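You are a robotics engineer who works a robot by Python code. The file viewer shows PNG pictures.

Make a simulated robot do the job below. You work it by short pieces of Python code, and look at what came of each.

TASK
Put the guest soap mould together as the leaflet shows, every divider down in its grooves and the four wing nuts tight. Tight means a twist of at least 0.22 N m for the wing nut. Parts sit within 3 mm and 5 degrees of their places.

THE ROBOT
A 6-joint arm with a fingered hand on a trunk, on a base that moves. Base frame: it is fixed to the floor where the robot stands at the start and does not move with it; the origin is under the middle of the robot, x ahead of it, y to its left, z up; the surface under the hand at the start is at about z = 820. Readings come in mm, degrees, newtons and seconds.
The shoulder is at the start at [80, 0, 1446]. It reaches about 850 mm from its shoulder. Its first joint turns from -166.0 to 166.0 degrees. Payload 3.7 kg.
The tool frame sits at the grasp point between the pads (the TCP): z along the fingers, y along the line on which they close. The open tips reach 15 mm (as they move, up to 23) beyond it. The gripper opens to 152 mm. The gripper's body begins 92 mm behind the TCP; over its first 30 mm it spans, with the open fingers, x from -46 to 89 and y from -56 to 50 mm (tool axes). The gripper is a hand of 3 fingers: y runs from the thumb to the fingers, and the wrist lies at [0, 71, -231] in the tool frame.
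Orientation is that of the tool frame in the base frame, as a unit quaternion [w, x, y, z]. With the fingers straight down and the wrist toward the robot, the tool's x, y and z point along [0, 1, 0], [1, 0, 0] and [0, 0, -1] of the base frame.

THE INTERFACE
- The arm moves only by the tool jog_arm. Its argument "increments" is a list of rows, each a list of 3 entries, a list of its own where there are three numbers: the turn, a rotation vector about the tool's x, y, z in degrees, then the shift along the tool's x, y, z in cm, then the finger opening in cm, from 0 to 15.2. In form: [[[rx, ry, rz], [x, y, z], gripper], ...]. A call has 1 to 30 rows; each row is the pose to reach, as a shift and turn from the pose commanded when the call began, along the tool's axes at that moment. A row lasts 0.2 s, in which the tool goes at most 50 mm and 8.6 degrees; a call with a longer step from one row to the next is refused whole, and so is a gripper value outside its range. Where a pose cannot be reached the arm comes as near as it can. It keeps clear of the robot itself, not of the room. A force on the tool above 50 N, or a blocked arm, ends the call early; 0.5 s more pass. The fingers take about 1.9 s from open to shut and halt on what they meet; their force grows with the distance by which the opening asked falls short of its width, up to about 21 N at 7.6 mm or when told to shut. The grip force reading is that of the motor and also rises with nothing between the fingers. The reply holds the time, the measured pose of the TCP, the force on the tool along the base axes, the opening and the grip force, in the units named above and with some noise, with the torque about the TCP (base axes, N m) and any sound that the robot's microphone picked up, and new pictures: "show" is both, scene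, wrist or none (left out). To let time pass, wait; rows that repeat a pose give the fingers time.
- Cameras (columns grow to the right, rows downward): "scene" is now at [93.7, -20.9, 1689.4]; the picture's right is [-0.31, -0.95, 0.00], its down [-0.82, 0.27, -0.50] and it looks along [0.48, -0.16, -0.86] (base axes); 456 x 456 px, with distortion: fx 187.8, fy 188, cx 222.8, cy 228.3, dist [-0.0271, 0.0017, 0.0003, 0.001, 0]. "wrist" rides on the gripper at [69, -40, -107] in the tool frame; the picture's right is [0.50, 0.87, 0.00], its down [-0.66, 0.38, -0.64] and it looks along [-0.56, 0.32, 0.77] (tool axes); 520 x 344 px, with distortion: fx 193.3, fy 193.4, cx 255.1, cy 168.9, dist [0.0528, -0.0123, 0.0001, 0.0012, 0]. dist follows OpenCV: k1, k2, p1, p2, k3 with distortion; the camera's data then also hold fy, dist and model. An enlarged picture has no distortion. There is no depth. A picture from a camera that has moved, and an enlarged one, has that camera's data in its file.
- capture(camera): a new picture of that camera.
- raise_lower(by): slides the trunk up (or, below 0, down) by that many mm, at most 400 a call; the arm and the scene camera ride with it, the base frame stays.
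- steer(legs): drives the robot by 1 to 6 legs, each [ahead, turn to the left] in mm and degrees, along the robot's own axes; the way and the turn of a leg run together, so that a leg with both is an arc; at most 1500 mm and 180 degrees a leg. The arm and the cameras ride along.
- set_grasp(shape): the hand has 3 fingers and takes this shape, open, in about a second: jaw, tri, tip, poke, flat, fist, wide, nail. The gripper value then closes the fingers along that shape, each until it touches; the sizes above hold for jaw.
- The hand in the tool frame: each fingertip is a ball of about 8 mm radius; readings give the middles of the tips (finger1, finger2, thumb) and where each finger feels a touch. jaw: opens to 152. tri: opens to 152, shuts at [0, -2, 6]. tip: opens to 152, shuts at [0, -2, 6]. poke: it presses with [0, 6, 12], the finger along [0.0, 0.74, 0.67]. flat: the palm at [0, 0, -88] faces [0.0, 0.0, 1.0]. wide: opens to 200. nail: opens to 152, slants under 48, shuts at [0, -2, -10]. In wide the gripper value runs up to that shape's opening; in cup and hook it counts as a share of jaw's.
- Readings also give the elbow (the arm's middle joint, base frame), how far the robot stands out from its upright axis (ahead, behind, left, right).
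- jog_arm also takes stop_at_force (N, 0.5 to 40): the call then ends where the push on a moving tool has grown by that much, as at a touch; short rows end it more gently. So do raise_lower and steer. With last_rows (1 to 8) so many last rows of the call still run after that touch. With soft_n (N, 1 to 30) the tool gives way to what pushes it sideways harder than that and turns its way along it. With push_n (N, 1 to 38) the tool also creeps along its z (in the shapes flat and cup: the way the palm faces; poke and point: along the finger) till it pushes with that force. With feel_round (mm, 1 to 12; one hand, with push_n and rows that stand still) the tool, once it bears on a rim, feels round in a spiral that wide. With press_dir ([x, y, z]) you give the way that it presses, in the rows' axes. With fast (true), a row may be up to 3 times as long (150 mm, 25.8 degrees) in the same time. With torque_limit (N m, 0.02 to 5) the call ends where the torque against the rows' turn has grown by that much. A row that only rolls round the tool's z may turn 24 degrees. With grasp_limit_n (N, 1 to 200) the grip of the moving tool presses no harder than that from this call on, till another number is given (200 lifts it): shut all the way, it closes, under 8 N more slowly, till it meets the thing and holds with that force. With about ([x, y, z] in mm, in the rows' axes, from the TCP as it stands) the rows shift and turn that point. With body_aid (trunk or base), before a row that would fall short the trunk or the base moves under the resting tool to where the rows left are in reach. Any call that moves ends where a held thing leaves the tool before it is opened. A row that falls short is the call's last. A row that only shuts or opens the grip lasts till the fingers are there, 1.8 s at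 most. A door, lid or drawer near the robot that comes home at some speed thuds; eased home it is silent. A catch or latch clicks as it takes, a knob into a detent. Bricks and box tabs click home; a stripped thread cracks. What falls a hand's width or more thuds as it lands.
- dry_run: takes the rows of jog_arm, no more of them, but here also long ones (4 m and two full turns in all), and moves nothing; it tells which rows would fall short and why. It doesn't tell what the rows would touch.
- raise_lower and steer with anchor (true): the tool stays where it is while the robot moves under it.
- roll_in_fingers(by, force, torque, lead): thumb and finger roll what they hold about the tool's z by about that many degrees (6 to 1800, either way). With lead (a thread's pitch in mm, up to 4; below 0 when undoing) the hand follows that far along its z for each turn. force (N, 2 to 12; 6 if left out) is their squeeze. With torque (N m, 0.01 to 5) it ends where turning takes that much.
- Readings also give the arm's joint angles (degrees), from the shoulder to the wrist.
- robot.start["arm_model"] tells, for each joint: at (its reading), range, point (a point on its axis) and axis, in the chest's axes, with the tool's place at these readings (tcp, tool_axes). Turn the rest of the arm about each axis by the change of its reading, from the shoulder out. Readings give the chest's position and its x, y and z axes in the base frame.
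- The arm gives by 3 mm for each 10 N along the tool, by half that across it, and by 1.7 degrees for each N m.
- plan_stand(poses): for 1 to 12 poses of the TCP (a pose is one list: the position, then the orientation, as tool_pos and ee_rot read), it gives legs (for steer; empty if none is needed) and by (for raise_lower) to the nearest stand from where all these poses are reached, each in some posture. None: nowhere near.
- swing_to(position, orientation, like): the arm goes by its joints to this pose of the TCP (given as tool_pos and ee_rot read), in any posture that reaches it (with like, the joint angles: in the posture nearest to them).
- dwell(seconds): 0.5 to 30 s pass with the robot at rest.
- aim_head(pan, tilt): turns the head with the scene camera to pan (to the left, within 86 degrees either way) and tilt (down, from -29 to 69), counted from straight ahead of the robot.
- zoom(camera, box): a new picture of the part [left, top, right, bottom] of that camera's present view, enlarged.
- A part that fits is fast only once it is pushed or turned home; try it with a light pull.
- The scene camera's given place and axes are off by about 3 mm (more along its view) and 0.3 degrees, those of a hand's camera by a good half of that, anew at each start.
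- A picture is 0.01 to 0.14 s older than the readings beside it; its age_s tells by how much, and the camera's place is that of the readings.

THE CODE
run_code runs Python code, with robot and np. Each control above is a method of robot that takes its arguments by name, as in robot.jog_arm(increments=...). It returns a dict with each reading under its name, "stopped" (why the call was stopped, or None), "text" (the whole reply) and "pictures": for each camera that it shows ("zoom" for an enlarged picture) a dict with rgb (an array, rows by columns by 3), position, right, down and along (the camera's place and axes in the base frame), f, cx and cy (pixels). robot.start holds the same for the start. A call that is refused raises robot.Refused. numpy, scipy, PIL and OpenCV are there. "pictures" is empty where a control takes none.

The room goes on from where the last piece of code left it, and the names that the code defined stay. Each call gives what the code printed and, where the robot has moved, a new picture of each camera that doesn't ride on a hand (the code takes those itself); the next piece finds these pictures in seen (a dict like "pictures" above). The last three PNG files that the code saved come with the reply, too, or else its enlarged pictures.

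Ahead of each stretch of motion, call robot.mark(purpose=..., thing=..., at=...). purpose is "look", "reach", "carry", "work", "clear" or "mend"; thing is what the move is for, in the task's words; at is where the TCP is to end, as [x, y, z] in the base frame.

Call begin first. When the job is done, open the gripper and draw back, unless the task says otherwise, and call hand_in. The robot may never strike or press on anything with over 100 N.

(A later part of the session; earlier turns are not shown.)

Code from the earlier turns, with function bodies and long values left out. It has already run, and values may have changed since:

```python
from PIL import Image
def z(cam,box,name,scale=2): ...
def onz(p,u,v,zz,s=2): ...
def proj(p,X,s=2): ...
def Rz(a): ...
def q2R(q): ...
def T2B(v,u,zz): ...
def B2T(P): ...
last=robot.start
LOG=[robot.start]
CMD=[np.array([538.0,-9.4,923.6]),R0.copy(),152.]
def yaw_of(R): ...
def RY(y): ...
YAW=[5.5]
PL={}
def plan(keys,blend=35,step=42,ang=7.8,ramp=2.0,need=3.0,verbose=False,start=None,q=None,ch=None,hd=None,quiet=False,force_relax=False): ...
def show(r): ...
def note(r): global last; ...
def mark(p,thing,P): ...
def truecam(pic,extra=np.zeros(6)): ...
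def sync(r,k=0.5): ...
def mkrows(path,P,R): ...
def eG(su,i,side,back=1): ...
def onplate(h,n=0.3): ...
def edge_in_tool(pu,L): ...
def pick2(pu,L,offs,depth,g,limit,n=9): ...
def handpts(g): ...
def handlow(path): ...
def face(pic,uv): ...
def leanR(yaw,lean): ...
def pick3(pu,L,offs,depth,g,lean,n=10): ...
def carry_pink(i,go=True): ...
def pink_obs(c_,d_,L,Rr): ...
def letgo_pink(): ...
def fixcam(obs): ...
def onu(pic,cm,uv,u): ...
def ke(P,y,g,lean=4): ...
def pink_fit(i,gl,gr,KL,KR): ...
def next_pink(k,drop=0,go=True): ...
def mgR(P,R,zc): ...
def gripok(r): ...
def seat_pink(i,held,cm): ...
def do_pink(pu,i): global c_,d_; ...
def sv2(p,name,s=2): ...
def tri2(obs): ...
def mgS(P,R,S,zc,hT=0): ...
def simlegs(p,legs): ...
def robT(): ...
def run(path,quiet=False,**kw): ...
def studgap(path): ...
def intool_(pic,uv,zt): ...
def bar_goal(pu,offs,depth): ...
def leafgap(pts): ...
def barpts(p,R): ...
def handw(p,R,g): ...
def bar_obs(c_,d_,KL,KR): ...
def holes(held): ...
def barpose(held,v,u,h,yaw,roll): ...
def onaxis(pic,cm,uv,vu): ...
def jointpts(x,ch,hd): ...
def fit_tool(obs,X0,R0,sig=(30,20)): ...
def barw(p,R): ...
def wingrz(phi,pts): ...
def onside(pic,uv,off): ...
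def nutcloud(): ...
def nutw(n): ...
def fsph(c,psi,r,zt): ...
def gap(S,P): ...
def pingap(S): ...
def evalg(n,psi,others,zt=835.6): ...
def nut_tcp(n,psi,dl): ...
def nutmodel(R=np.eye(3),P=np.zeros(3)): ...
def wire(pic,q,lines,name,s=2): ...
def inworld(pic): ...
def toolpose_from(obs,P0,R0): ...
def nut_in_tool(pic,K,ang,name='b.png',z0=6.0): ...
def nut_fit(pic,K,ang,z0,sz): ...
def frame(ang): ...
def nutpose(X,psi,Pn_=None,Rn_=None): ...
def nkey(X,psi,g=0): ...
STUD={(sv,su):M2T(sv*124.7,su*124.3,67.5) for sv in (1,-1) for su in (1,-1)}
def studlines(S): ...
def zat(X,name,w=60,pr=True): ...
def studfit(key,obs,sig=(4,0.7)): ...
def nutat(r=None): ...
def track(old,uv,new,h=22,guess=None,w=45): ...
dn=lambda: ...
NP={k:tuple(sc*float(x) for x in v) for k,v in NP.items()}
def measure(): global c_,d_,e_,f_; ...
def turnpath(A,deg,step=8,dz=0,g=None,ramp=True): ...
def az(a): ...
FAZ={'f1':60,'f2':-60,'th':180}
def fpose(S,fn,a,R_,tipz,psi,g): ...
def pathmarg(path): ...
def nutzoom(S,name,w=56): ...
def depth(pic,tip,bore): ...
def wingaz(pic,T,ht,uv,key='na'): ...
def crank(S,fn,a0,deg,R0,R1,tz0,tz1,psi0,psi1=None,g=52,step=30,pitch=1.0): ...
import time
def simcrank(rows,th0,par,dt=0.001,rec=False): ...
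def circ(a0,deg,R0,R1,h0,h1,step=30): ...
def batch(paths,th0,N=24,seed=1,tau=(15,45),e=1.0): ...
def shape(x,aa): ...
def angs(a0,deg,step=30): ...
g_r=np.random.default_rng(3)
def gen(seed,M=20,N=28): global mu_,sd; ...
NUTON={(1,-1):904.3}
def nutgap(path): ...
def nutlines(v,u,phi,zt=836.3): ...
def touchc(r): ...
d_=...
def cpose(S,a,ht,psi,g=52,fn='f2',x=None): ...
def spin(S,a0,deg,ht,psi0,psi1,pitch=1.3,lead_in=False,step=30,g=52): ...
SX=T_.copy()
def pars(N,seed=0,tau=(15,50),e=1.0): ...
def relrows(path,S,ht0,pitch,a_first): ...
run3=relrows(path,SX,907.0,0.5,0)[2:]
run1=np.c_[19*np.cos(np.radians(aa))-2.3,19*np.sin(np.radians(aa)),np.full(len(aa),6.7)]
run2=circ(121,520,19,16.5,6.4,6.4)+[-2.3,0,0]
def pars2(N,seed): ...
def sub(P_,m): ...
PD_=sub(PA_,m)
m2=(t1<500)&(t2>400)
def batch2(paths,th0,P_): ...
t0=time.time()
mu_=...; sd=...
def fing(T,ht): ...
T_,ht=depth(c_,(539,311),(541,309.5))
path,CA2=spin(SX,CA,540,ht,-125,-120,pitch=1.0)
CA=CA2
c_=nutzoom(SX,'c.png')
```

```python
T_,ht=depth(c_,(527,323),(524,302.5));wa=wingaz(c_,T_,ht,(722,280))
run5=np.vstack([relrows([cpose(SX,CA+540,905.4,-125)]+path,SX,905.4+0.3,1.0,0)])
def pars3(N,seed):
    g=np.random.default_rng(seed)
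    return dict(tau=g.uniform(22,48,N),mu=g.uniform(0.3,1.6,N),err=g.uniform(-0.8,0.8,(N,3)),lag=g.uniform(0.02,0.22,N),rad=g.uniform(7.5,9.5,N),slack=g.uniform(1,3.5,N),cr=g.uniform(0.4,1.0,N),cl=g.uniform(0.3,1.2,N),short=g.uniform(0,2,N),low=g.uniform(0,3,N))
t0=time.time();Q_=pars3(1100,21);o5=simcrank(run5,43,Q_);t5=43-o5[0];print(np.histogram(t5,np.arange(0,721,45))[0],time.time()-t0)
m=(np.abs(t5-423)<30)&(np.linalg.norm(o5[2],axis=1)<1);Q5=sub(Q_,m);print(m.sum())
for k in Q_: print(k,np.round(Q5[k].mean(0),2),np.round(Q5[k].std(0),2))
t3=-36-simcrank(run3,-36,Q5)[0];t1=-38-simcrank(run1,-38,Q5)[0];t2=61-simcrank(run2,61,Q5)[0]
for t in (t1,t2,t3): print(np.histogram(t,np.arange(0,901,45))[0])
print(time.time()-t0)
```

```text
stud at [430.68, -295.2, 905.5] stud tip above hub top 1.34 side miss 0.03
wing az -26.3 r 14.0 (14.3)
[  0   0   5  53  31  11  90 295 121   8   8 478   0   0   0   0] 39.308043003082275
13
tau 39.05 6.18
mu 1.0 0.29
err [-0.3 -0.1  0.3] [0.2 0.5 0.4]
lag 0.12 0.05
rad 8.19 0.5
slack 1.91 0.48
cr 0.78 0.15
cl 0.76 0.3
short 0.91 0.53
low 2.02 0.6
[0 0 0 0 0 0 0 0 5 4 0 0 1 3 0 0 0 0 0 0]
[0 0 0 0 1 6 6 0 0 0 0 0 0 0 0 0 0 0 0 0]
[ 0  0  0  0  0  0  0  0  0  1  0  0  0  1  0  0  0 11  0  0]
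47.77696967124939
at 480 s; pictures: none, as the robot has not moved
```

```python
t0=time.time()
Qi=sub(Q_,(t5>340)&(t5<450));print(len(Qi['tau']),{k:np.round(v.mean(0),2).tolist() for k,v in Qi.items()})
def cat(*ps): return {k:np.concatenate([p[k] for p in ps]) for k in ps[0]}
def pick(P_,n,g): return sub(P_,g.choice(len(P_['tau']),n,replace=False))
KN=np.arange(0,360,60)
from scipy.interpolate import CubicSpline
def shape(x,aa):
    R_=CubicSpline(np.r_[KN,360],np.r_[x[:6],x[0]],bc_type='periodic')(aa%360);h=CubicSpline(np.r_[KN,360],np.r_[x[6:12],x[6]],bc_type='periodic')(aa%360);a=np.radians(aa)
    return np.c_[R_*np.cos(a),R_*np.sin(a),h]
mu_=np.array([20.5,22,19.5,17.5,17.5,18.,7.5,9,9,7.5,7,7]);sd=np.r_[np.full(6,1.2),np.full(6,1.2)]
def gen2(s):
    global mu_,sd
    g=np.random.default_rng(s);F_=cat(pick(Qi,20,g),pick(PD_,18,g));F_['err']=g.uniform(-1.3,1.3,(38,3))
    xs=np.vstack([mu_,mu_+sd*g.standard_normal((19,12))]);aa=angs(-90,400)
    tu,fm=batch2([shape(x,aa) for x in xs],-150,F_);cost=(tu<335).mean(1)*25+fm.mean(1);o=np.argsort(cost);el=xs[o[:6]]
    print('mean ok %.2f %.2f fm %.1f | best ok %.2f fm %.1f'%((tu[0,:20]>=335).mean(),(tu[0,20:]>=335).mean(),fm[0].mean(),(tu[o[0]]>=335).mean(),fm[o[0]].mean()),mu_)
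    sd=0.7*sd+0.3*np.sqrt(((el-mu_)**2).mean(0));mu_=el.mean(0)
for s in range(3): gen2(s)
print(time.time()-t0)
```

```text
273 {'tau': 34.48, 'mu': 1.12, 'err': [0.1, -0.07, 0.01], 'lag': 0.12, 'rad': 8.34, 'slack': 2.19, 'cr': 0.66, 'cl': 0.8, 'short': 0.89, 'low': 1.37}
mean ok 0.35 0.67 fm 15.1 | best ok 0.71 fm 11.0 [20.5 22.  19.5 17.5 17.5 18.   7.5  9.   9.   7.5  7.   7. ]
mean ok 0.75 0.89 fm 11.4 | best ok 0.84 fm 10.7 [19.5 21.8 19.3 18.4 17.2 17.5  6.4  8.8 10.1  7.9  6.4  7.2]
mean ok 0.70 0.89 fm 13.1 | best ok 0.79 fm 9.6 [19.5 21.8 19.6 19.4 17.5 17.8  5.9  8.5  9.8  8.   5.8  7.2]
46.406845569610596
at 480 s; pictures: none, as the robot has not moved
```

```python
t0=time.time()
for s in range(3,6): gen2(s)
print(mu_,time.time()-t0)
```

```text
mean ok 0.55 0.83 fm 12.4 | best ok 0.74 fm 11.9 [20.1 22.2 19.7 19.9 17.5 17.7  5.2  8.4 10.1  8.7  5.7  7.1]
mean ok 0.85 0.89 fm 11.3 | best ok 0.89 fm 10.8 [20.3 21.9 19.3 21.  17.3 17.9  5.6  8.6 10.1  8.2  5.7  7. ]
mean ok 0.90 0.94 fm 9.6 | best ok 0.95 fm 8.5 [20.4 21.3 19.7 21.8 17.7 18.   6.   8.8  9.7  7.7  5.9  6.6]
[20.3 21.5 20.2 22.  17.7 18.2  6.8  9.1  9.3  7.   6.3  6.3] 55.44090294837952
at 480 s; pictures: none, as the robot has not moved
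```

```python
CX=mu_.copy();g=np.random.default_rng(77);F_=cat(pick(Qi,20,g),pick(PD_,18,g));F_['err']=g.uniform(-1.0,1.0,(38,3))
cands=[CX,np.r_[19.8,20.8,19.8,20.5,17.3,17.8,CX[6:]],np.r_[19.3,20.3,19.3,19.5,17.3,17.5,CX[6:]],np.r_[[18.5]*6,CX[6:]],np.r_[20,21.5,20.5,19.5,17.5,18,CX[6:]]]
aa=angs(-90,400,14);tu,fm=batch2([shape(x,aa) for x in cands],-150,F_)
for x,t,f in zip(cands,tu,fm): print(x[:6],'ok %.2f %.2f'%((t[:20]>335).mean(),(t[20:]>335).mean()),'fm med %.1f p90 %.1f'%(np.median(f),np.percentile(f,90)))
```

```text
[20.3 21.5 20.2 22.  17.7 18.2] ok 1.00 0.67 fm med 5.9 p90 10.8
[19.8 20.8 19.8 20.5 17.3 17.8] ok 1.00 0.89 fm med 6.5 p90 12.3
[19.3 20.3 19.3 19.5 17.3 17.5] ok 0.95 0.94 fm med 6.6 p90 14.1
[18.5 18.5 18.5 18.5 18.5 18.5] ok 0.90 1.00 fm med 7.2 p90 15.7
[20.  21.5 20.5 19.5 17.5 18. ] ok 1.00 0.72 fm med 6.7 p90 12.5
at 480 s; pictures: none, as the robot has not moved
```

```python
CXF=CX.copy();CXS=np.r_[19.4,20.4,19.4,19.5,17.3,17.6,CX[6:]];CX=CXS
SX=np.array([430.9,-295.4,905.5])
path,CA2=spin(SX,CA,470,ht+0.2,-120,-120,pitch=1.0,step=20)
print(len(path),pathmarg(path));mark('work','wing nut',path[-1][0]);r=run(path,stop_at_force=8)
c_=nutzoom(SX,'c.png');fing(SX,ht-0.8)
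```

```text
26 (np.float64(33.2), np.float64(1.6))
t 486.4 stopped stopped in row 24: the force on the tool changed by as much as was asked; the commanded pose now lies on the row's line, as far along as the tool got | T [ 480.5 -283.9  915.2] yaw -120.2 F(T) [ 0.  -0.2 -0.3] Tq [0.03, -0.02, 0.0] gap 51.5 gf 0.1 tips [[29.8, 17.4, 5.8], [-27.7, 15.8, 7.1], [0.0, -33.6, 5.9]]
    joints allow a turn about the tool's z of: [30.0, -60.0] | stopped in row 24: the force on the tool changed by as much as was asked; the commanded pose now lies on the row's line, as far along as the tool got
tip r 21.3 az 34 h 4.8
at 486 s; pictures: scene, c.png
```

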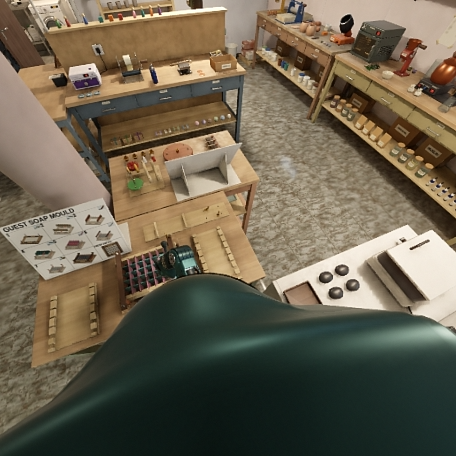

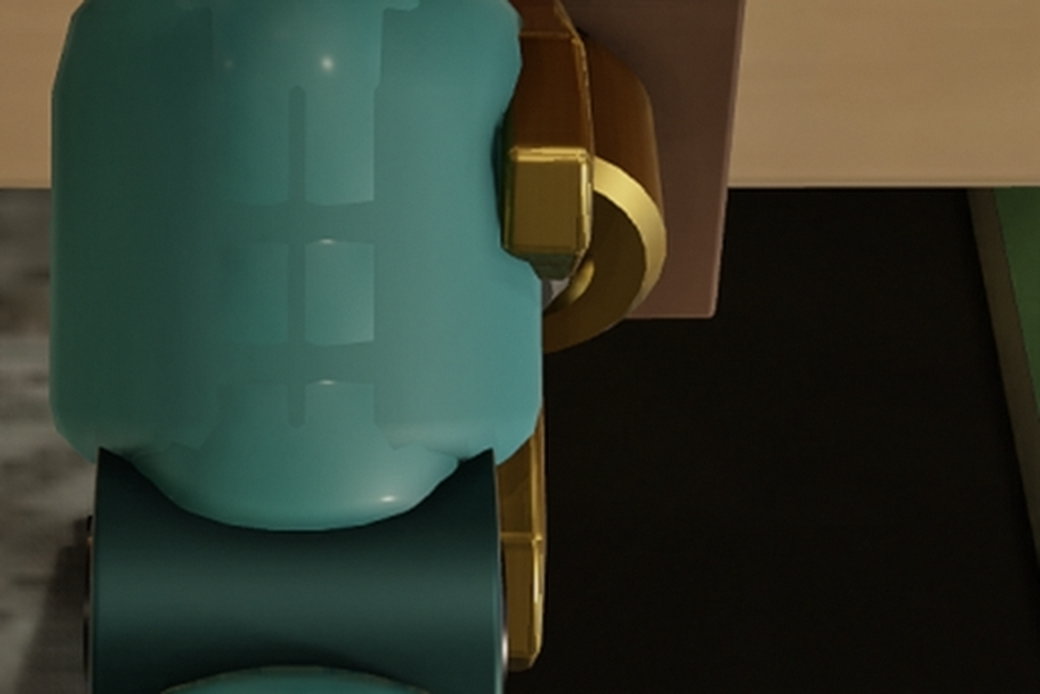

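```python
w_=robot.capture(camera='wrist');r2=dict(last);r2['pictures']=w_['pictures'];CMD[1]=RY(-120);sync(r2,0.6);CMD[1]=RY(-120)
ht=903.1;NUTON[(-1,-1)]=ht;wa=wingaz(c_,SX,ht,(546,253))
def couple(S,wa,third,g=27,lead=38,h=5.5,ht=903.1,near=-120):
    """yaw and TCP with two tips behind the wings; third is the idle finger"""
    ps=wa+lead+90-FAZ[third];ps+=180*np.round((near-ps)/180)
    return np.r_[S[:2],ht+h+6]+(8+g/2)/2*az(ps+FAZ[third]),ps
Pc,psC=couple(SX,wa,'f1');print(Pc,psC,B2T(CMD[0]))
P0_=B2T(CMD[0]);zh=935
p=plan([(T2B(P0_[0]-2,P0_[1]+2,zh),-120,50),(T2B(Pc[0],Pc[1],zh),psC,27)],step=14,blend=7,need=2)
print([B2T(x[0]).round().tolist() for x in p])
mark('reach','wing nut',T2B(*Pc));r=run(p)
c_=z('wrist',[215,105,305,165],'c.png')
```

```text
sync [array([ 480.5, -283.9,  915.2]), array([ 479.5, -283.9,  915.3])] err [-0.5 -0.   0.1] [0.28, 0.01, -0.27]
wing az 0.7 r 13.7 (14.3)
[ 437.6 -303.8  914.6] -111.3276547876115 [ 480.2 -283.9  915.2]
rows 7 exact lean 0.0 dev 0 slack 24.5 max dq 3.1 qend [ -3.6  -8.9 114.5  36.6 -88.5 116.8]
[[480.0, -284.0, 918.0], [479.0, -283.0, 928.0], [471.0, -286.0, 935.0], [460.0, -292.0, 935.0], [449.0, -298.0, 935.0], [440.0, -302.0, 935.0], [438.0, -304.0, 935.0]]
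t 488.2 stopped None | T [ 438.5 -303.7  934.5] yaw -111.2 F(T) [-0.9 -0.3 -0.2] Tq [-0.01, -0.01, 0.0] gap 27.2 gf 0.1 tips [[14.7, 8.5, 4.9], [-16.8, 8.6, 5.1], [-0.1, -19.4, 5.4]]
    joints allow a turn about the tool's z of: [40.0, -40.0]
at 488 s; pictures: scene, c.png
```

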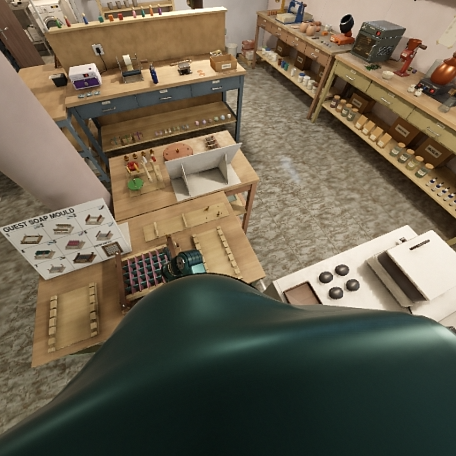

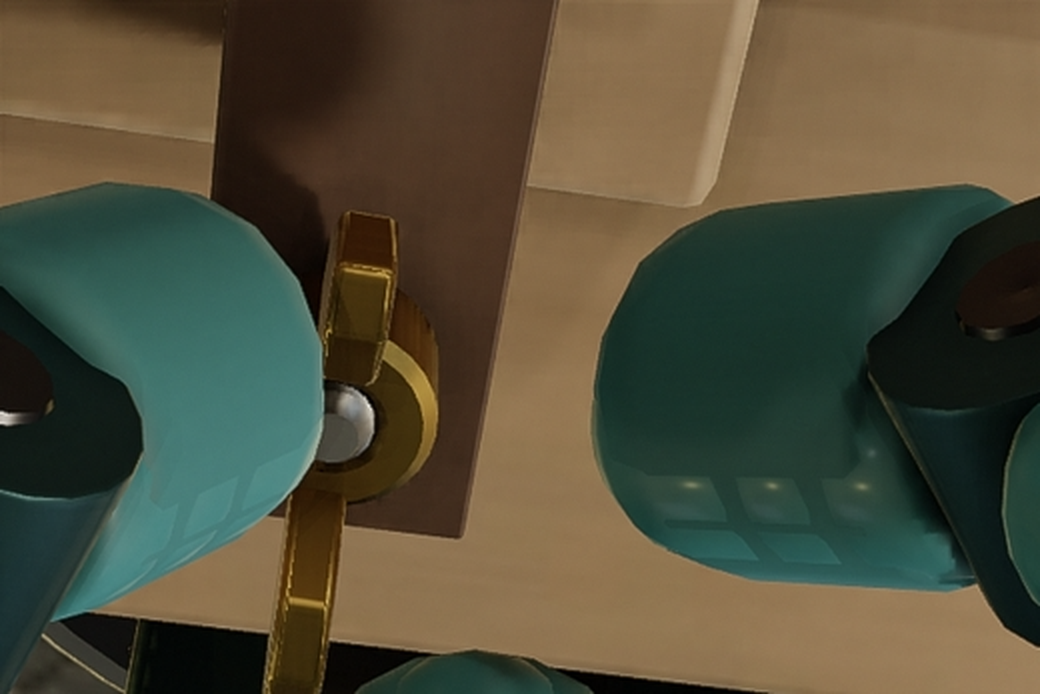

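```python
q=inworld(c_);T_=onz(q,328,437,905.5);print(T_,SX)
Wn=onz(q,353,340,ht+NP['na'][2]);Wf=onz(q,308,603,ht+NP['fi'][2]);wa=np.degrees(np.arctan2(*(Wn-Wf)[1::-1]));print(Wn-T_,Wf-T_,wa)
r=robot.capture(camera='wrist');print(r['text'][:400])
for ps in (-150,-155,-158,-161,-164):
    P=T2B(*(np.r_[SX[:2],914.6]+10*az(ps+60)));print(ps,mgR(B2T(P),RY(ps),1473),'ok' if 'every row is in reach' in robot.dry_run(increments=mkrows([(P,RY(ps),27)],CMD[0],CMD[1]))['text'] else 'no')
```

```text
[ 429.2 -295.4  905.5] [ 430.9 -295.4  905.5]
[13.5 -0.5  9.4] [-9.8  0.   6.5] -1.2666816933854255
taken
-150 (15, 115) ok
-155 (8, 116) ok
-158 (3, 116) ok
-161 (-1, 116) ok
-164 (-5, 116) no
at 488 s; pictures: scene
```

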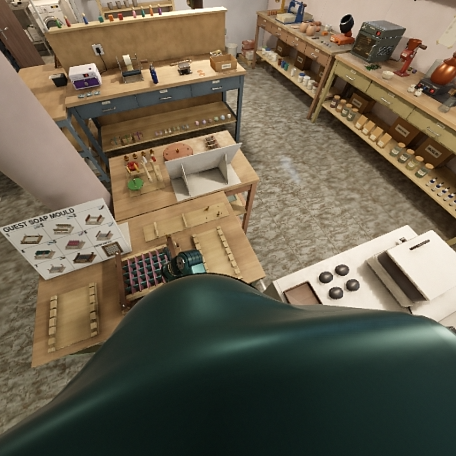

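```python
SX=np.array([429.5,-295.4,905.5]);psC=-108.5
tp=np.array(last['fingertips']);Am=(tp[1]+tp[2])/2
P=T2B(SX[0],SX[1],ht+5.6)-RY(psC)@Am
p=plan([(P+[0,0,13],psC,27),(P,psC,27)],step=5,blend=3,need=2)
mark('reach','wing nut',P);r=run(p,stop_at_force=4)
def torq(r,A):
    R=q2R(r['ee_rot']);return (np.array(r['ft_torque'])-np.cross(R@A/1000,r['wrist_force']))[2]
def twist(A,deg,lim,step=3):
    """clockwise about the tool point A; stops at the torque"""
    ax=CMD[1].T@np.array([0,0,-1.]);n=int(np.ceil(deg/step));rows=[[(ax*deg*(i+1)/n).tolist(),[0,0,0],CMD[2]/10] for i in range(n)]
    X=CMD[0]+CMD[1]@A;y0=YAW[0];Rc=CMD[1].copy()
    r=note(robot.jog_arm(increments=rows,about=[float(a) for a in A],torque_limit=lim));show(r)
    d=(yaw_of(q2R(r['ee_rot']))-yaw_of(Rc)+180)%360-180
    if not r['stopped']: d=-deg
    CMD[1]=Rz(d)@Rc;CMD[0]=X-CMD[1]@A;YAW[0]=y0+d;print('turned %.1f, torque about the stud %.3f'%(-d,torq(r,A)));return r
if not r['stopped']:
    mark('work','wing nut',turnpath(Am,35)[-1][0]);r=twist(Am,50,0.30)
c_=z('wrist',[205,115,305,190],'c.png')
```

```text
rows 7 exact lean 0.0 dev 0 slack 24.3 max dq 1.5 qend [ -3.4  -9.  110.   37.5 -86.6 111.7]
t 489.9 stopped None | T [ 435.5 -301.6  913.8] yaw -108.4 F(T) [-0.6  0.4  0. ] Tq [0.01, 0.0, -0.02] gap 27.7 gf 0.1 tips [[19.1, 11.2, 6.5], [-18.9, 11.2, 5.9], [-0.4, -21.5, 6.5]]
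    joints allow a turn about the tool's z of: [50.0, -40.0]
t 493.8 stopped None | T [ 428.7 -303.3  913. ] yaw -158.4 F(T) [ 0.  -0.2  0.4] Tq [-0.06, -0.01, 0.06] gap 27.7 gf 0.1 tips [[19.1, 11.2, 6.5], [-18.9, 11.2, 5.9], [-0.4, -21.5, 6.5]]
    touch: [-, [-21.8, 5.0, 6.0], -] | joints allow a turn about the tool's z of: [0.0, -90.0]
turned 50.0, torque about the stud 0.061
at 494 s; pictures: scene, c.png
```

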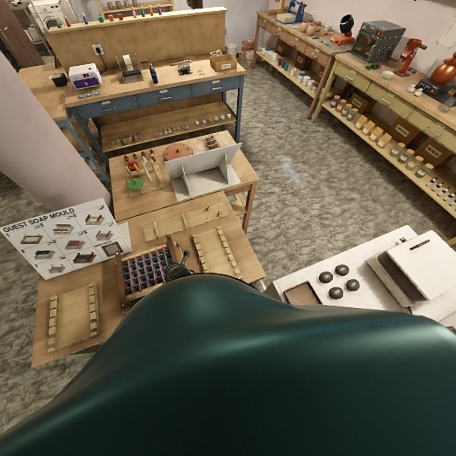

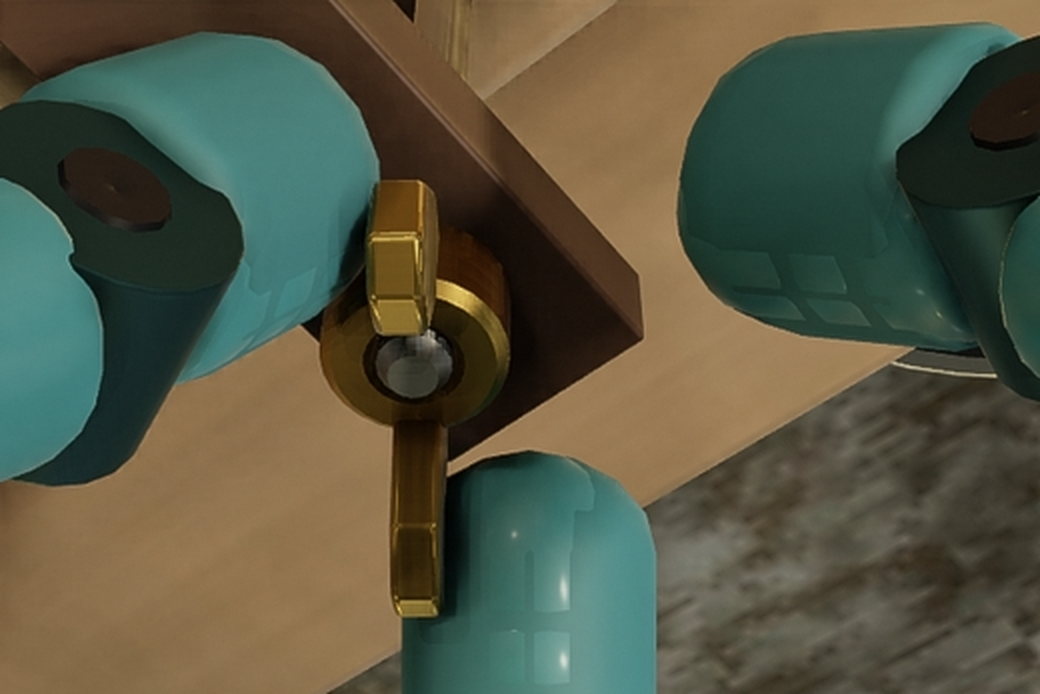

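```python
c_=nutzoom(SX,'c.png',w=34)
r=robot.capture(camera='scene');sp=r['pictures']['scene']
u,v=proj(sp,T2B(*STUD[(1,-1)]),1)[0];s_=z('scene',[int(u-16),int(v-16),int(u+16),int(v+16)],'s.png')
```

```text
at 494 s; pictures: c.png, s.png
```

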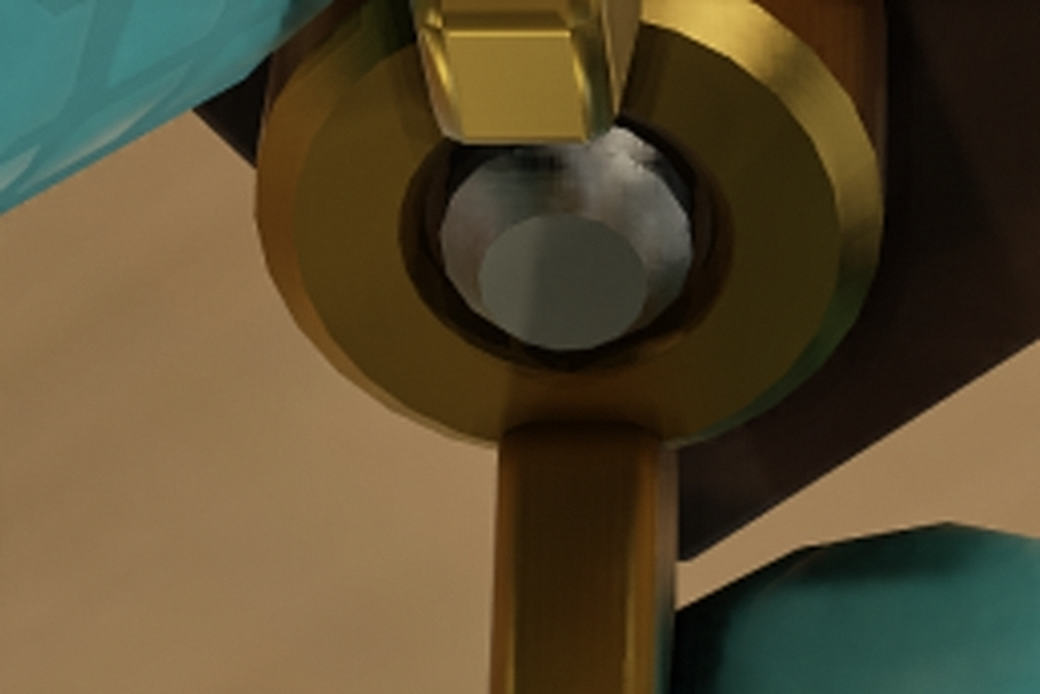

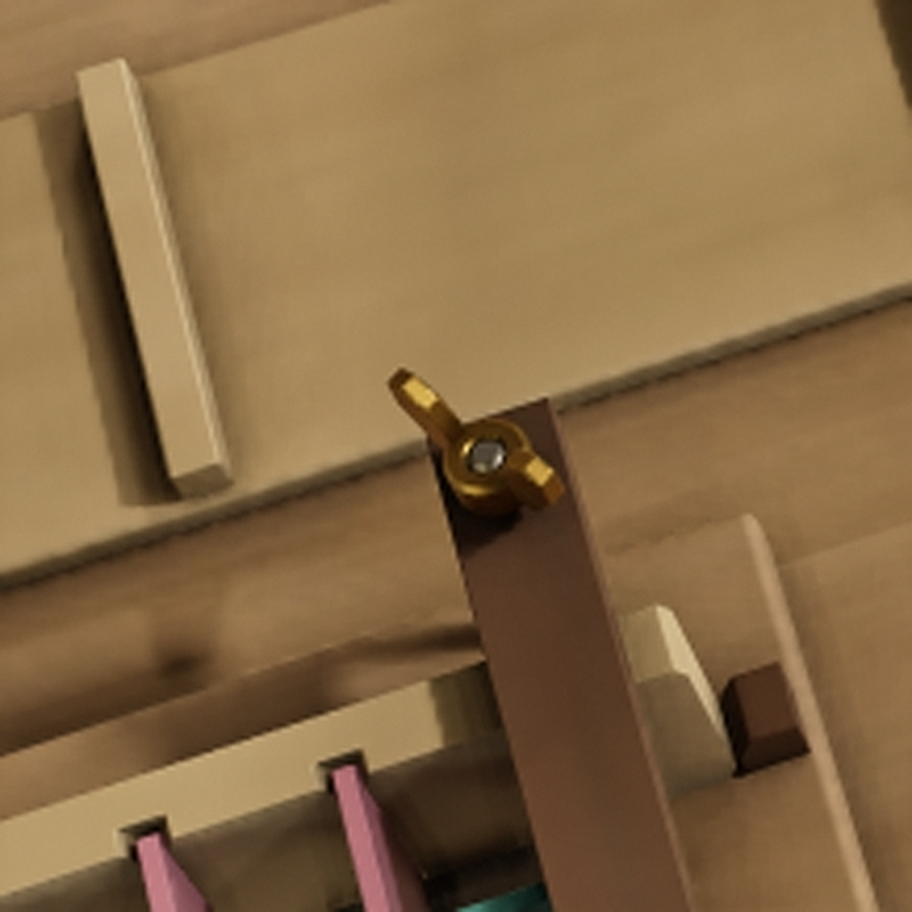

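```python
T_,ht=depth(c_,(563,281),(566,235.4));cur=c_
e_=z('wrist',[170,70,300,175],'e.png')
def save2(pic,name): Image.fromarray(np.asarray(pic['rgb']).astype('uint8')).resize((1040,694),Image.LANCZOS).save(name)
save2(d_,'d.png')
```

```text
stud at [429.22, -295.72, 905.5] stud tip above hub top 1.85 side miss 0.01
at 494 s; pictures: e.png, d.png
```

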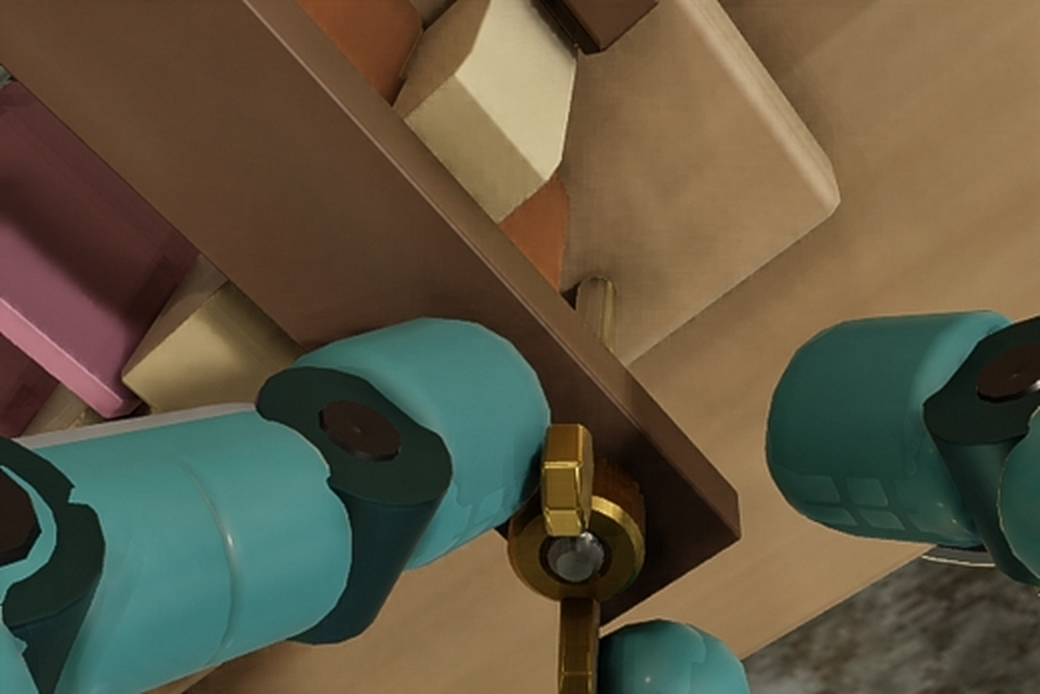

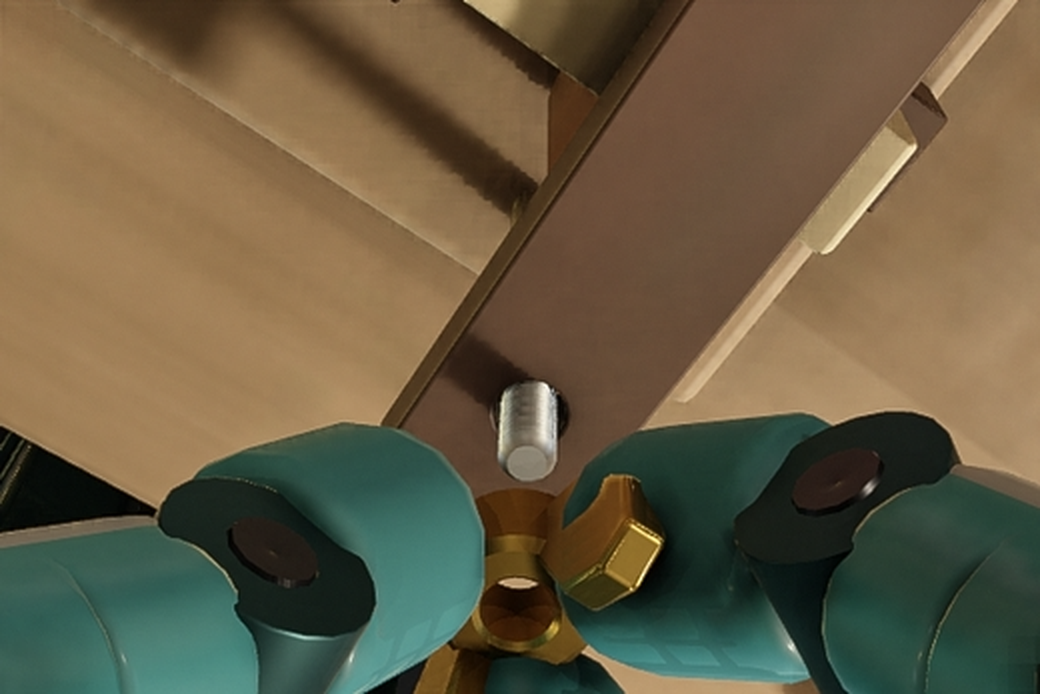

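```python
def edgeu(pic,tip,pts,dz):
    q=truecam(pic);T=onz(q,*tip,905.5);W=np.array([onz(q,*p,905.5-dz)-T for p in pts]);c=np.polyfit(W[:,0],W[:,1],1);return np.polyval(c,15),np.degrees(c[0])
for dz in (10.5,11,11.5,12,12.5,13):
    a=[edgeu(e_,(573,566),[(247,0),(600,385),(737,535)],dz),edgeu(e_,(573,566),[(0,65),(200,255),(300,347)],dz),edgeu(d_,(528,462),[(640,428),(983,0)],dz),edgeu(d_,(528,462),[(400,428),(693,0)],dz)]
    print(dz,'now centre %.2f width %.2f'%((a[0][0]+a[1][0])/2,a[1][0]-a[0][0]),'before centre %.2f width %.2f'%((a[2][0]+a[3][0])/2,a[3][0]-a[2][0]),[round(x[1],1) for x in a])
for l in LOG[-6:]: print(l.get('time_s'),l['wrist_force'],l['ft_torque'],l.get('sound'))
```

```text
10.5 now centre -1.42 width 21.57 before centre -0.06 width 21.24 [np.float64(0.3), np.float64(0.4), np.float64(0.5), np.float64(0.4)]
11 now centre -1.19 width 21.65 before centre -0.21 width 21.32 [np.float64(0.3), np.float64(0.4), np.float64(0.5), np.float64(0.4)]
11.5 now centre -0.96 width 21.74 before centre -0.35 width 21.39 [np.float64(0.3), np.float64(0.4), np.float64(0.5), np.float64(0.4)]
12 now centre -0.73 width 21.83 before centre -0.49 width 21.46 [np.float64(0.3), np.float64(0.4), np.float64(0.5), np.float64(0.4)]
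12.5 now centre -0.50 width 21.92 before centre -0.63 width 21.53 [np.float64(0.3), np.float64(0.4), np.float64(0.5), np.float64(0.4)]
13 now centre -0.26 width 22.01 before centre -0.77 width 21.61 [np.float64(0.3), np.float64(0.4), np.float64(0.5), np.float64(0.4)]
474.9 [1.7, 0.1, 1.1] [0.03, 0.11, 0.06] None
479.9 [-0.1, -0.3, 1.0] [0.0, 0.01, 0.01] None
486.4 [0.0, -0.2, -0.3] [0.03, -0.02, 0.0] None
488.2 [-0.9, -0.2, -0.2] [-0.01, -0.01, 0.0] None
489.9 [-0.6, 0.5, 0.0] [0.01, 0.0, -0.02] None
493.8 [0.0, -0.2, 0.4] [-0.06, 0.0, 0.06] None
at 494 s; pictures: none, as the robot has not moved
```

```python
SX=np.array([429.3,-295.6,905.5]);wa=wingaz(e_,T_,ht,(562,505))
tip=B2T(CMD[0]+CMD[1]@np.array([-18.9,11.2,6]))-SX;a0=np.degrees(np.arctan2(tip[1],tip[0]))%360;print(a0,np.hypot(*tip[:2]),YAW)
CX=np.r_[[18.3,19,18.5,18,17.5,17.8],[7,8.3,8.3,7,6.5,6.5]]
tz=CMD[0][2]-6
p1_=[fpose(SX,'f2',a0+3*f,19.5-1.2*f,tz+(ht+7-tz)*f,-158.4+23.4*f,27+25*f) for f in (0.15,0.45,0.75,0.95,1)]
print(pathmarg(p1_));PL['slack']=0;mark('work','wing nut',p1_[-1][0]);r=run(p1_);CA=a0+3
path,CA2=spin(SX,CA,290,ht,-135,-135,pitch=1.0,step=11)
mark('work','wing nut',path[-1][0]);r=run(path,stop_at_force=7)
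c_=nutzoom(SX,'c.png');fing(SX,ht-0.5)
```

```text
wing az -37.6 r 14.5 (14.3)
168.62085598685874 19.457341275457093 [np.float64(-158.5)]
(np.float64(8.1), np.float64(10.1))
t 495.2 stopped None | T [ 444.9 -300.1  916.9] yaw -135.2 F(T) [-0.1 -1.2  0.2] Tq [0.01, 0.04, -0.03] gap 53.6 gf 0.0 tips [[30.1, 16.5, 5.4], [-31.6, 18.1, 5.2], [1.1, -33.3, 5.6]]
    joints allow a turn about the tool's z of: [20.0, -70.0]
t 499.6 stopped stopped in row 20: the force on the tool changed by as much as was asked; the commanded pose now lies on the row's line, as far along as the tool got | T [ 482.  -306.5  916.9] yaw -135.4 F(T) [1.5 1.7 0.5] Tq [-0.01, 0.07, -0.02] gap 51.5 gf 0.1 tips [[30.1, 16.5, 5.4], [-27.0, 15.0, 4.8], [1.1, -33.3, 5.6]]
    touch: [-, [-33.0, 27.1, -0.1], -] | joints allow a turn about the tool's z of: [20.0, -70.0] | stopped in row 20: the force on the tool changed by as much as was asked; the commanded pose now lies on the row's line, as far along as the tool got
touch r 12.1 az -32 h 13.6
tip r 23.2 az -5 h 8.8
at 500 s; pictures: scene, c.png
```

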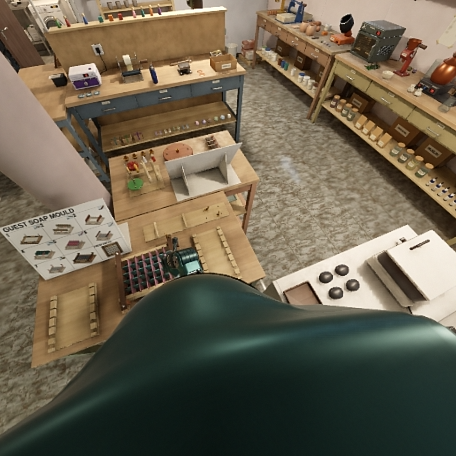

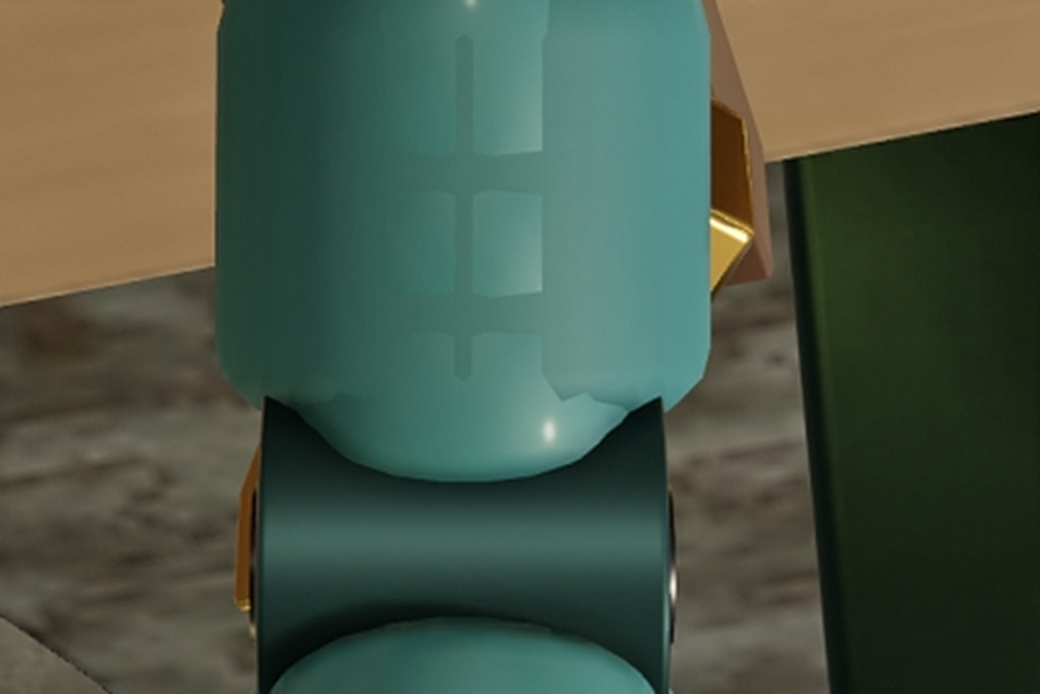

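```python
w_=robot.capture(camera='wrist');r2=dict(last);r2['pictures']=w_['pictures'];CMD[1]=RY(-135);sync(r2,0.6);CMD[1]=RY(-135);YAW[0]=-135
ht=903.1;wa=wingaz(c_,SX,ht,(730,228),'no')
Pc,psC=couple(SX,-47,'th',near=-100);print(Pc,psC,B2T(CMD[0]))
P0_=B2T(CMD[0]);zh=935
p=plan([(T2B(P0_[0]+1,P0_[1]+2,zh),-133,48),(T2B(Pc[0],Pc[1],zh),psC,27)],step=14,blend=7,need=2)
print([B2T(x[0]).round().tolist() for x in p])
mark('reach','wing nut',T2B(*Pc));r=run(p)
c_=z('wrist',[215,105,305,165],'c.png')
```

```text
sync [array([ 482. , -306.5,  916.9]), array([ 482.9, -306.6,  916.9])] err [ 0.5 -0.1  0. ] [0.08, -0.41, -0.36]
wing az -50.6 r 16.3 (18.1)
[ 431.  -285.   914.6] -99.0 [ 482.3 -306.5  916.9]
rows 8 exact lean 0.0 dev 0 slack 19.2 max dq 6.0 qend [ -7.   -7.5 113.2  38.9 -93.8 110. ]
[[482.0, -306.0, 920.0], [483.0, -305.0, 930.0], [475.0, -301.0, 935.0], [464.0, -297.0, 935.0], [453.0, -293.0, 935.0], [442.0, -289.0, 935.0], [434.0, -286.0, 935.0], [431.0, -285.0, 935.0]]
t 501.8 stopped None | T [ 431.4 -284.1  933.4] yaw -98.8 F(T) [-0.6 -0.2 -0.4] Tq [-0.06, -0.01, 0.0] gap 28.1 gf 0.0 tips [[14.8, 9.1, 4.1], [-15.1, 9.1, 4.1], [-0.1, -19.5, 5.5]]
    joints allow a turn about the tool's z of: [50.0, -30.0]
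at 502 s; pictures: scene, c.png
```

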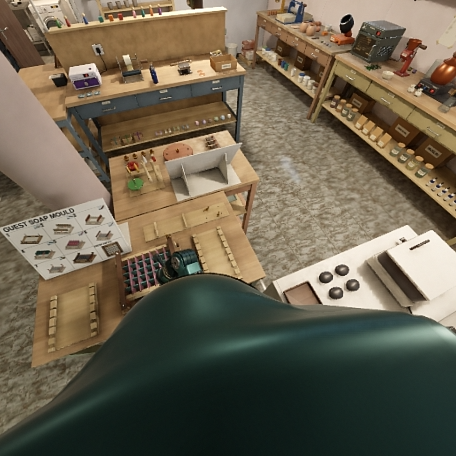

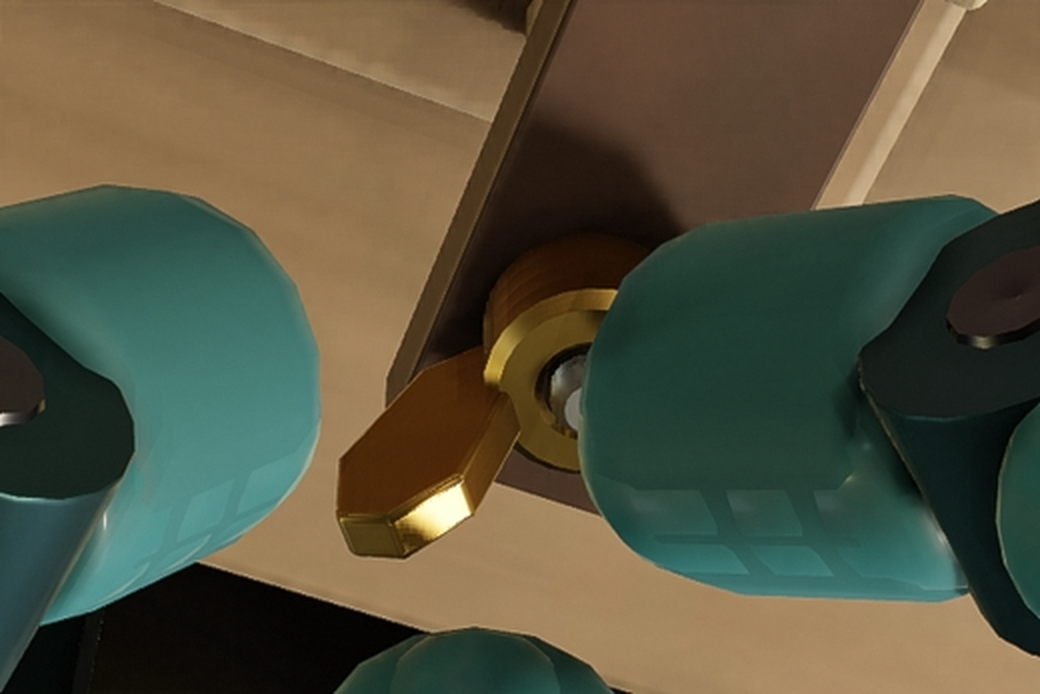

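```python
CMD[0][2]-=0.8
q=inworld(c_);T_=onz(q,593,409,905.5);W1=onz(q,398,537,ht+NP['fa'][2])-T_;W2=onz(q,466,497,ht+NP['fi'][2])-T_
wa=np.degrees(np.arctan2(W1[1],W1[0]));print(T_,W1,W2,wa,np.degrees(np.arctan2(W2[1],W2[0])))
SX=T_.copy();g=27;rr=21.7
TIPT={'f1':np.array([0.866*rr,0.5*rr,6]),'f2':np.array([-0.866*rr,0.5*rr,6]),'th':np.array([0,-rr,6])}
def setcouple(S,wa,third,near,ht,lead=39):
    _,ps=couple(S,wa,third,lead=lead,near=near);Am=np.mean([v for k,v in TIPT.items() if k!=third],0)
    return T2B(S[0],S[1],ht+5.5)-RY(ps)@Am,ps,Am
P,psC,Am=setcouple(SX,wa,'th',-99,ht);print(B2T(P),psC)
if abs(psC+99)<12 and np.linalg.norm((P-CMD[0])[:2])<5:
    p=plan([(P+[0,0,14],psC,27),(P,psC,27)],step=5,blend=3,need=2)
    mark('reach','wing nut',P);r=run(p,stop_at_force=4)
    if not r['stopped']:
        mark('work','wing nut',turnpath(Am,45)[-1][0]);r=twist(Am,psC+158,0.30)
    c_=z('wrist',[205,115,305,190],'c.png')
```

```text
[ 430.2 -294.9  905.5] [-8.8 11.   9.4] [-5.9  7.2  6.5] 128.50505334388933 129.44162313161118
[ 432.6 -284.3  914.6] -102.49494665611064
rows 6 exact lean 0.0 dev 0 slack 20.0 max dq 2.0 qend [ -7.3  -8.2 109.4  38.  -88.  110.1]
t 503.2 stopped None | T [ 432.7 -285.9  915. ] yaw -102.2 F(T) [ 0.2 -0.1  0.7] Tq [-0.04, -0.01, 0.02] gap 26.9 gf 0.1 tips [[19.4, 11.0, 5.4], [-18.9, 11.1, 6.6], [-0.7, -22.2, 6.5]]
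    joints allow a turn about the tool's z of: [50.0, -40.0]
t 507.5 stopped None | T [ 439.7 -289.6  913.9] yaw -158.0 F(T) [-0.8 -0.7 -1.5] Tq [0.04, -0.01, 0.14] gap 27.6 gf 0.1 tips [[19.4, 11.0, 5.4], [-19.8, 11.5, 7.5], [-0.7, -22.2, 6.5]]
    touch: [[15.6, 14.5, 5.8], [-17.4, 5.9, 7.3], -] | joints allow a turn about the tool's z of: [0.0, -100.0]
turned 55.5, torque about the stud 0.137
at 507 s; pictures: scene, c.png
```

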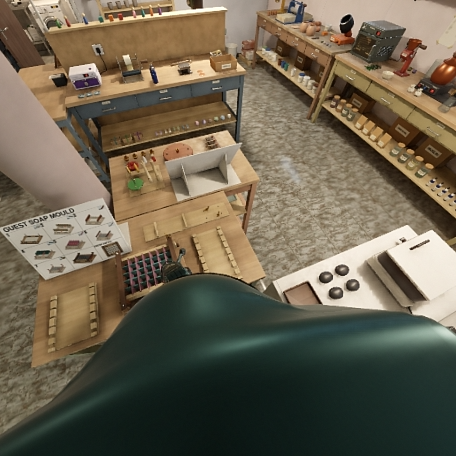

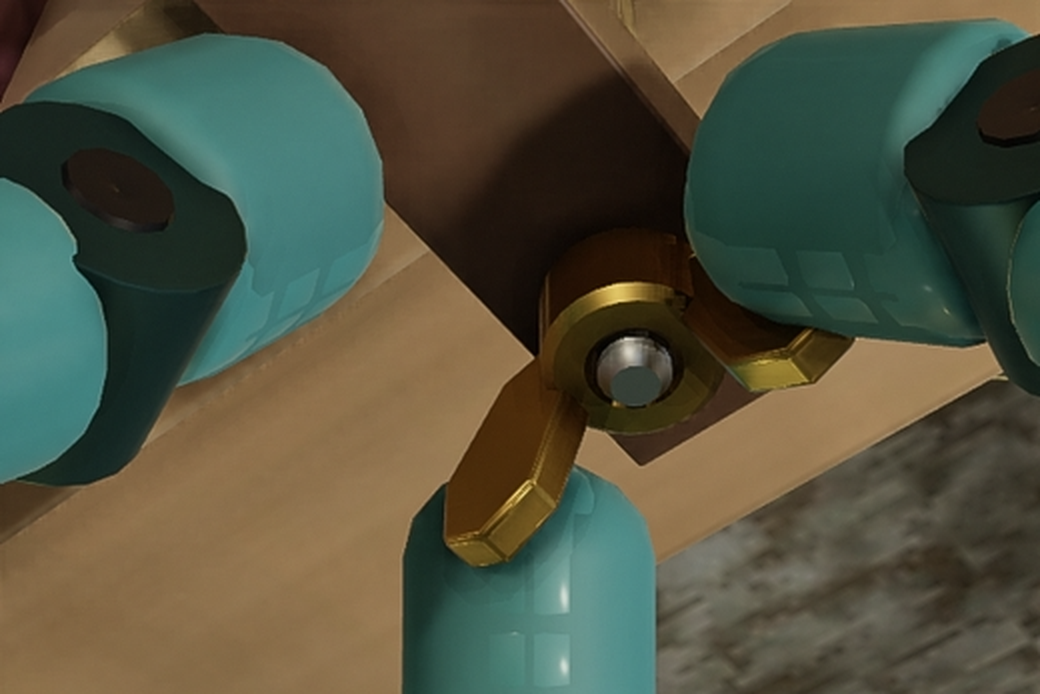

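```python
q=inworld(c_);T_=onz(q,635,385,905.5);W1=onz(q,494,549,ht+NP['fa'][2])-T_;W2=onz(q,803,372,ht+NP['fa'][2])-T_
wa=np.degrees(np.arctan2(*(W1-W2)[1::-1]));print(T_,W1,W2,wa)
def rehop(P,ps,zh=932,back=8):
    X=CMD[0]+CMD[1]@Am_old;y=YAW[0]
    k1=(X-RY(y+back)@Am_old+[0,0,4],y+back,27);k2=(np.r_[(X-RY(y+back+8)@Am_old)[:2],zh],y+back+8,27)
    return plan([k1,k2,(np.r_[P[:2],zh],ps,27)],step=9,blend=5,need=2)
Am_old=Am;SX=SX+[0.3,0.4,0]
P,psC,Am=setcouple(SX,wa,'f2',-80,ht,lead=37);print(B2T(P),psC)
p=rehop(P,psC);print([(B2T(x[0]).round().tolist(),round(yaw_of(x[1]))) for x in p])
if not PL['relaxed']:
    mark('reach','wing nut',P);r=run(p)
    c_=z('wrist',[215,105,305,165],'c.png')
```

```text
[ 430.1 -294.2  905.5] [-0.2 14.3  9.4] [ -0.5 -13.9   9.4] 89.35189734597469
[ 421.8 -300.9  914.6] -83.64810265402531
rows 12 exact lean 0.0 dev 0 slack 3.0 max dq 9.4 qend [  -3.1   -5.9  111.    41.5 -105.3   95.3]
[([440.0, -290.0, 916.0], -156), ([440.0, -290.0, 919.0], -150), ([439.0, -289.0, 928.0], -144), ([437.0, -289.0, 931.0], -137), ([435.0, -291.0, 932.0], -129), ([433.0, -293.0, 932.0], -122), ([431.0, -294.0, 932.0], -114), ([428.0, -296.0, 932.0], -106), ([426.0, -298.0, 932.0], -99), ([424.0, -299.0, 932.0], -91), ([422.0, -300.0, 932.0], -86), ([422.0, -301.0, 932.0], -84)]
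t 510.3 stopped None | T [ 421.5 -300.4  930.7] yaw -83.5 F(T) [ 0.5  0.3 -0.4] Tq [-0.01, -0.01, -0.05] gap 27.5 gf 0.0 tips [[19.4, 11.0, 5.4], [-17.5, 11.7, 6.0], [-0.7, -22.2, 6.5]]
    joints allow a turn about the tool's z of: [70.0, -10.0]
at 510 s; pictures: scene, c.png
```

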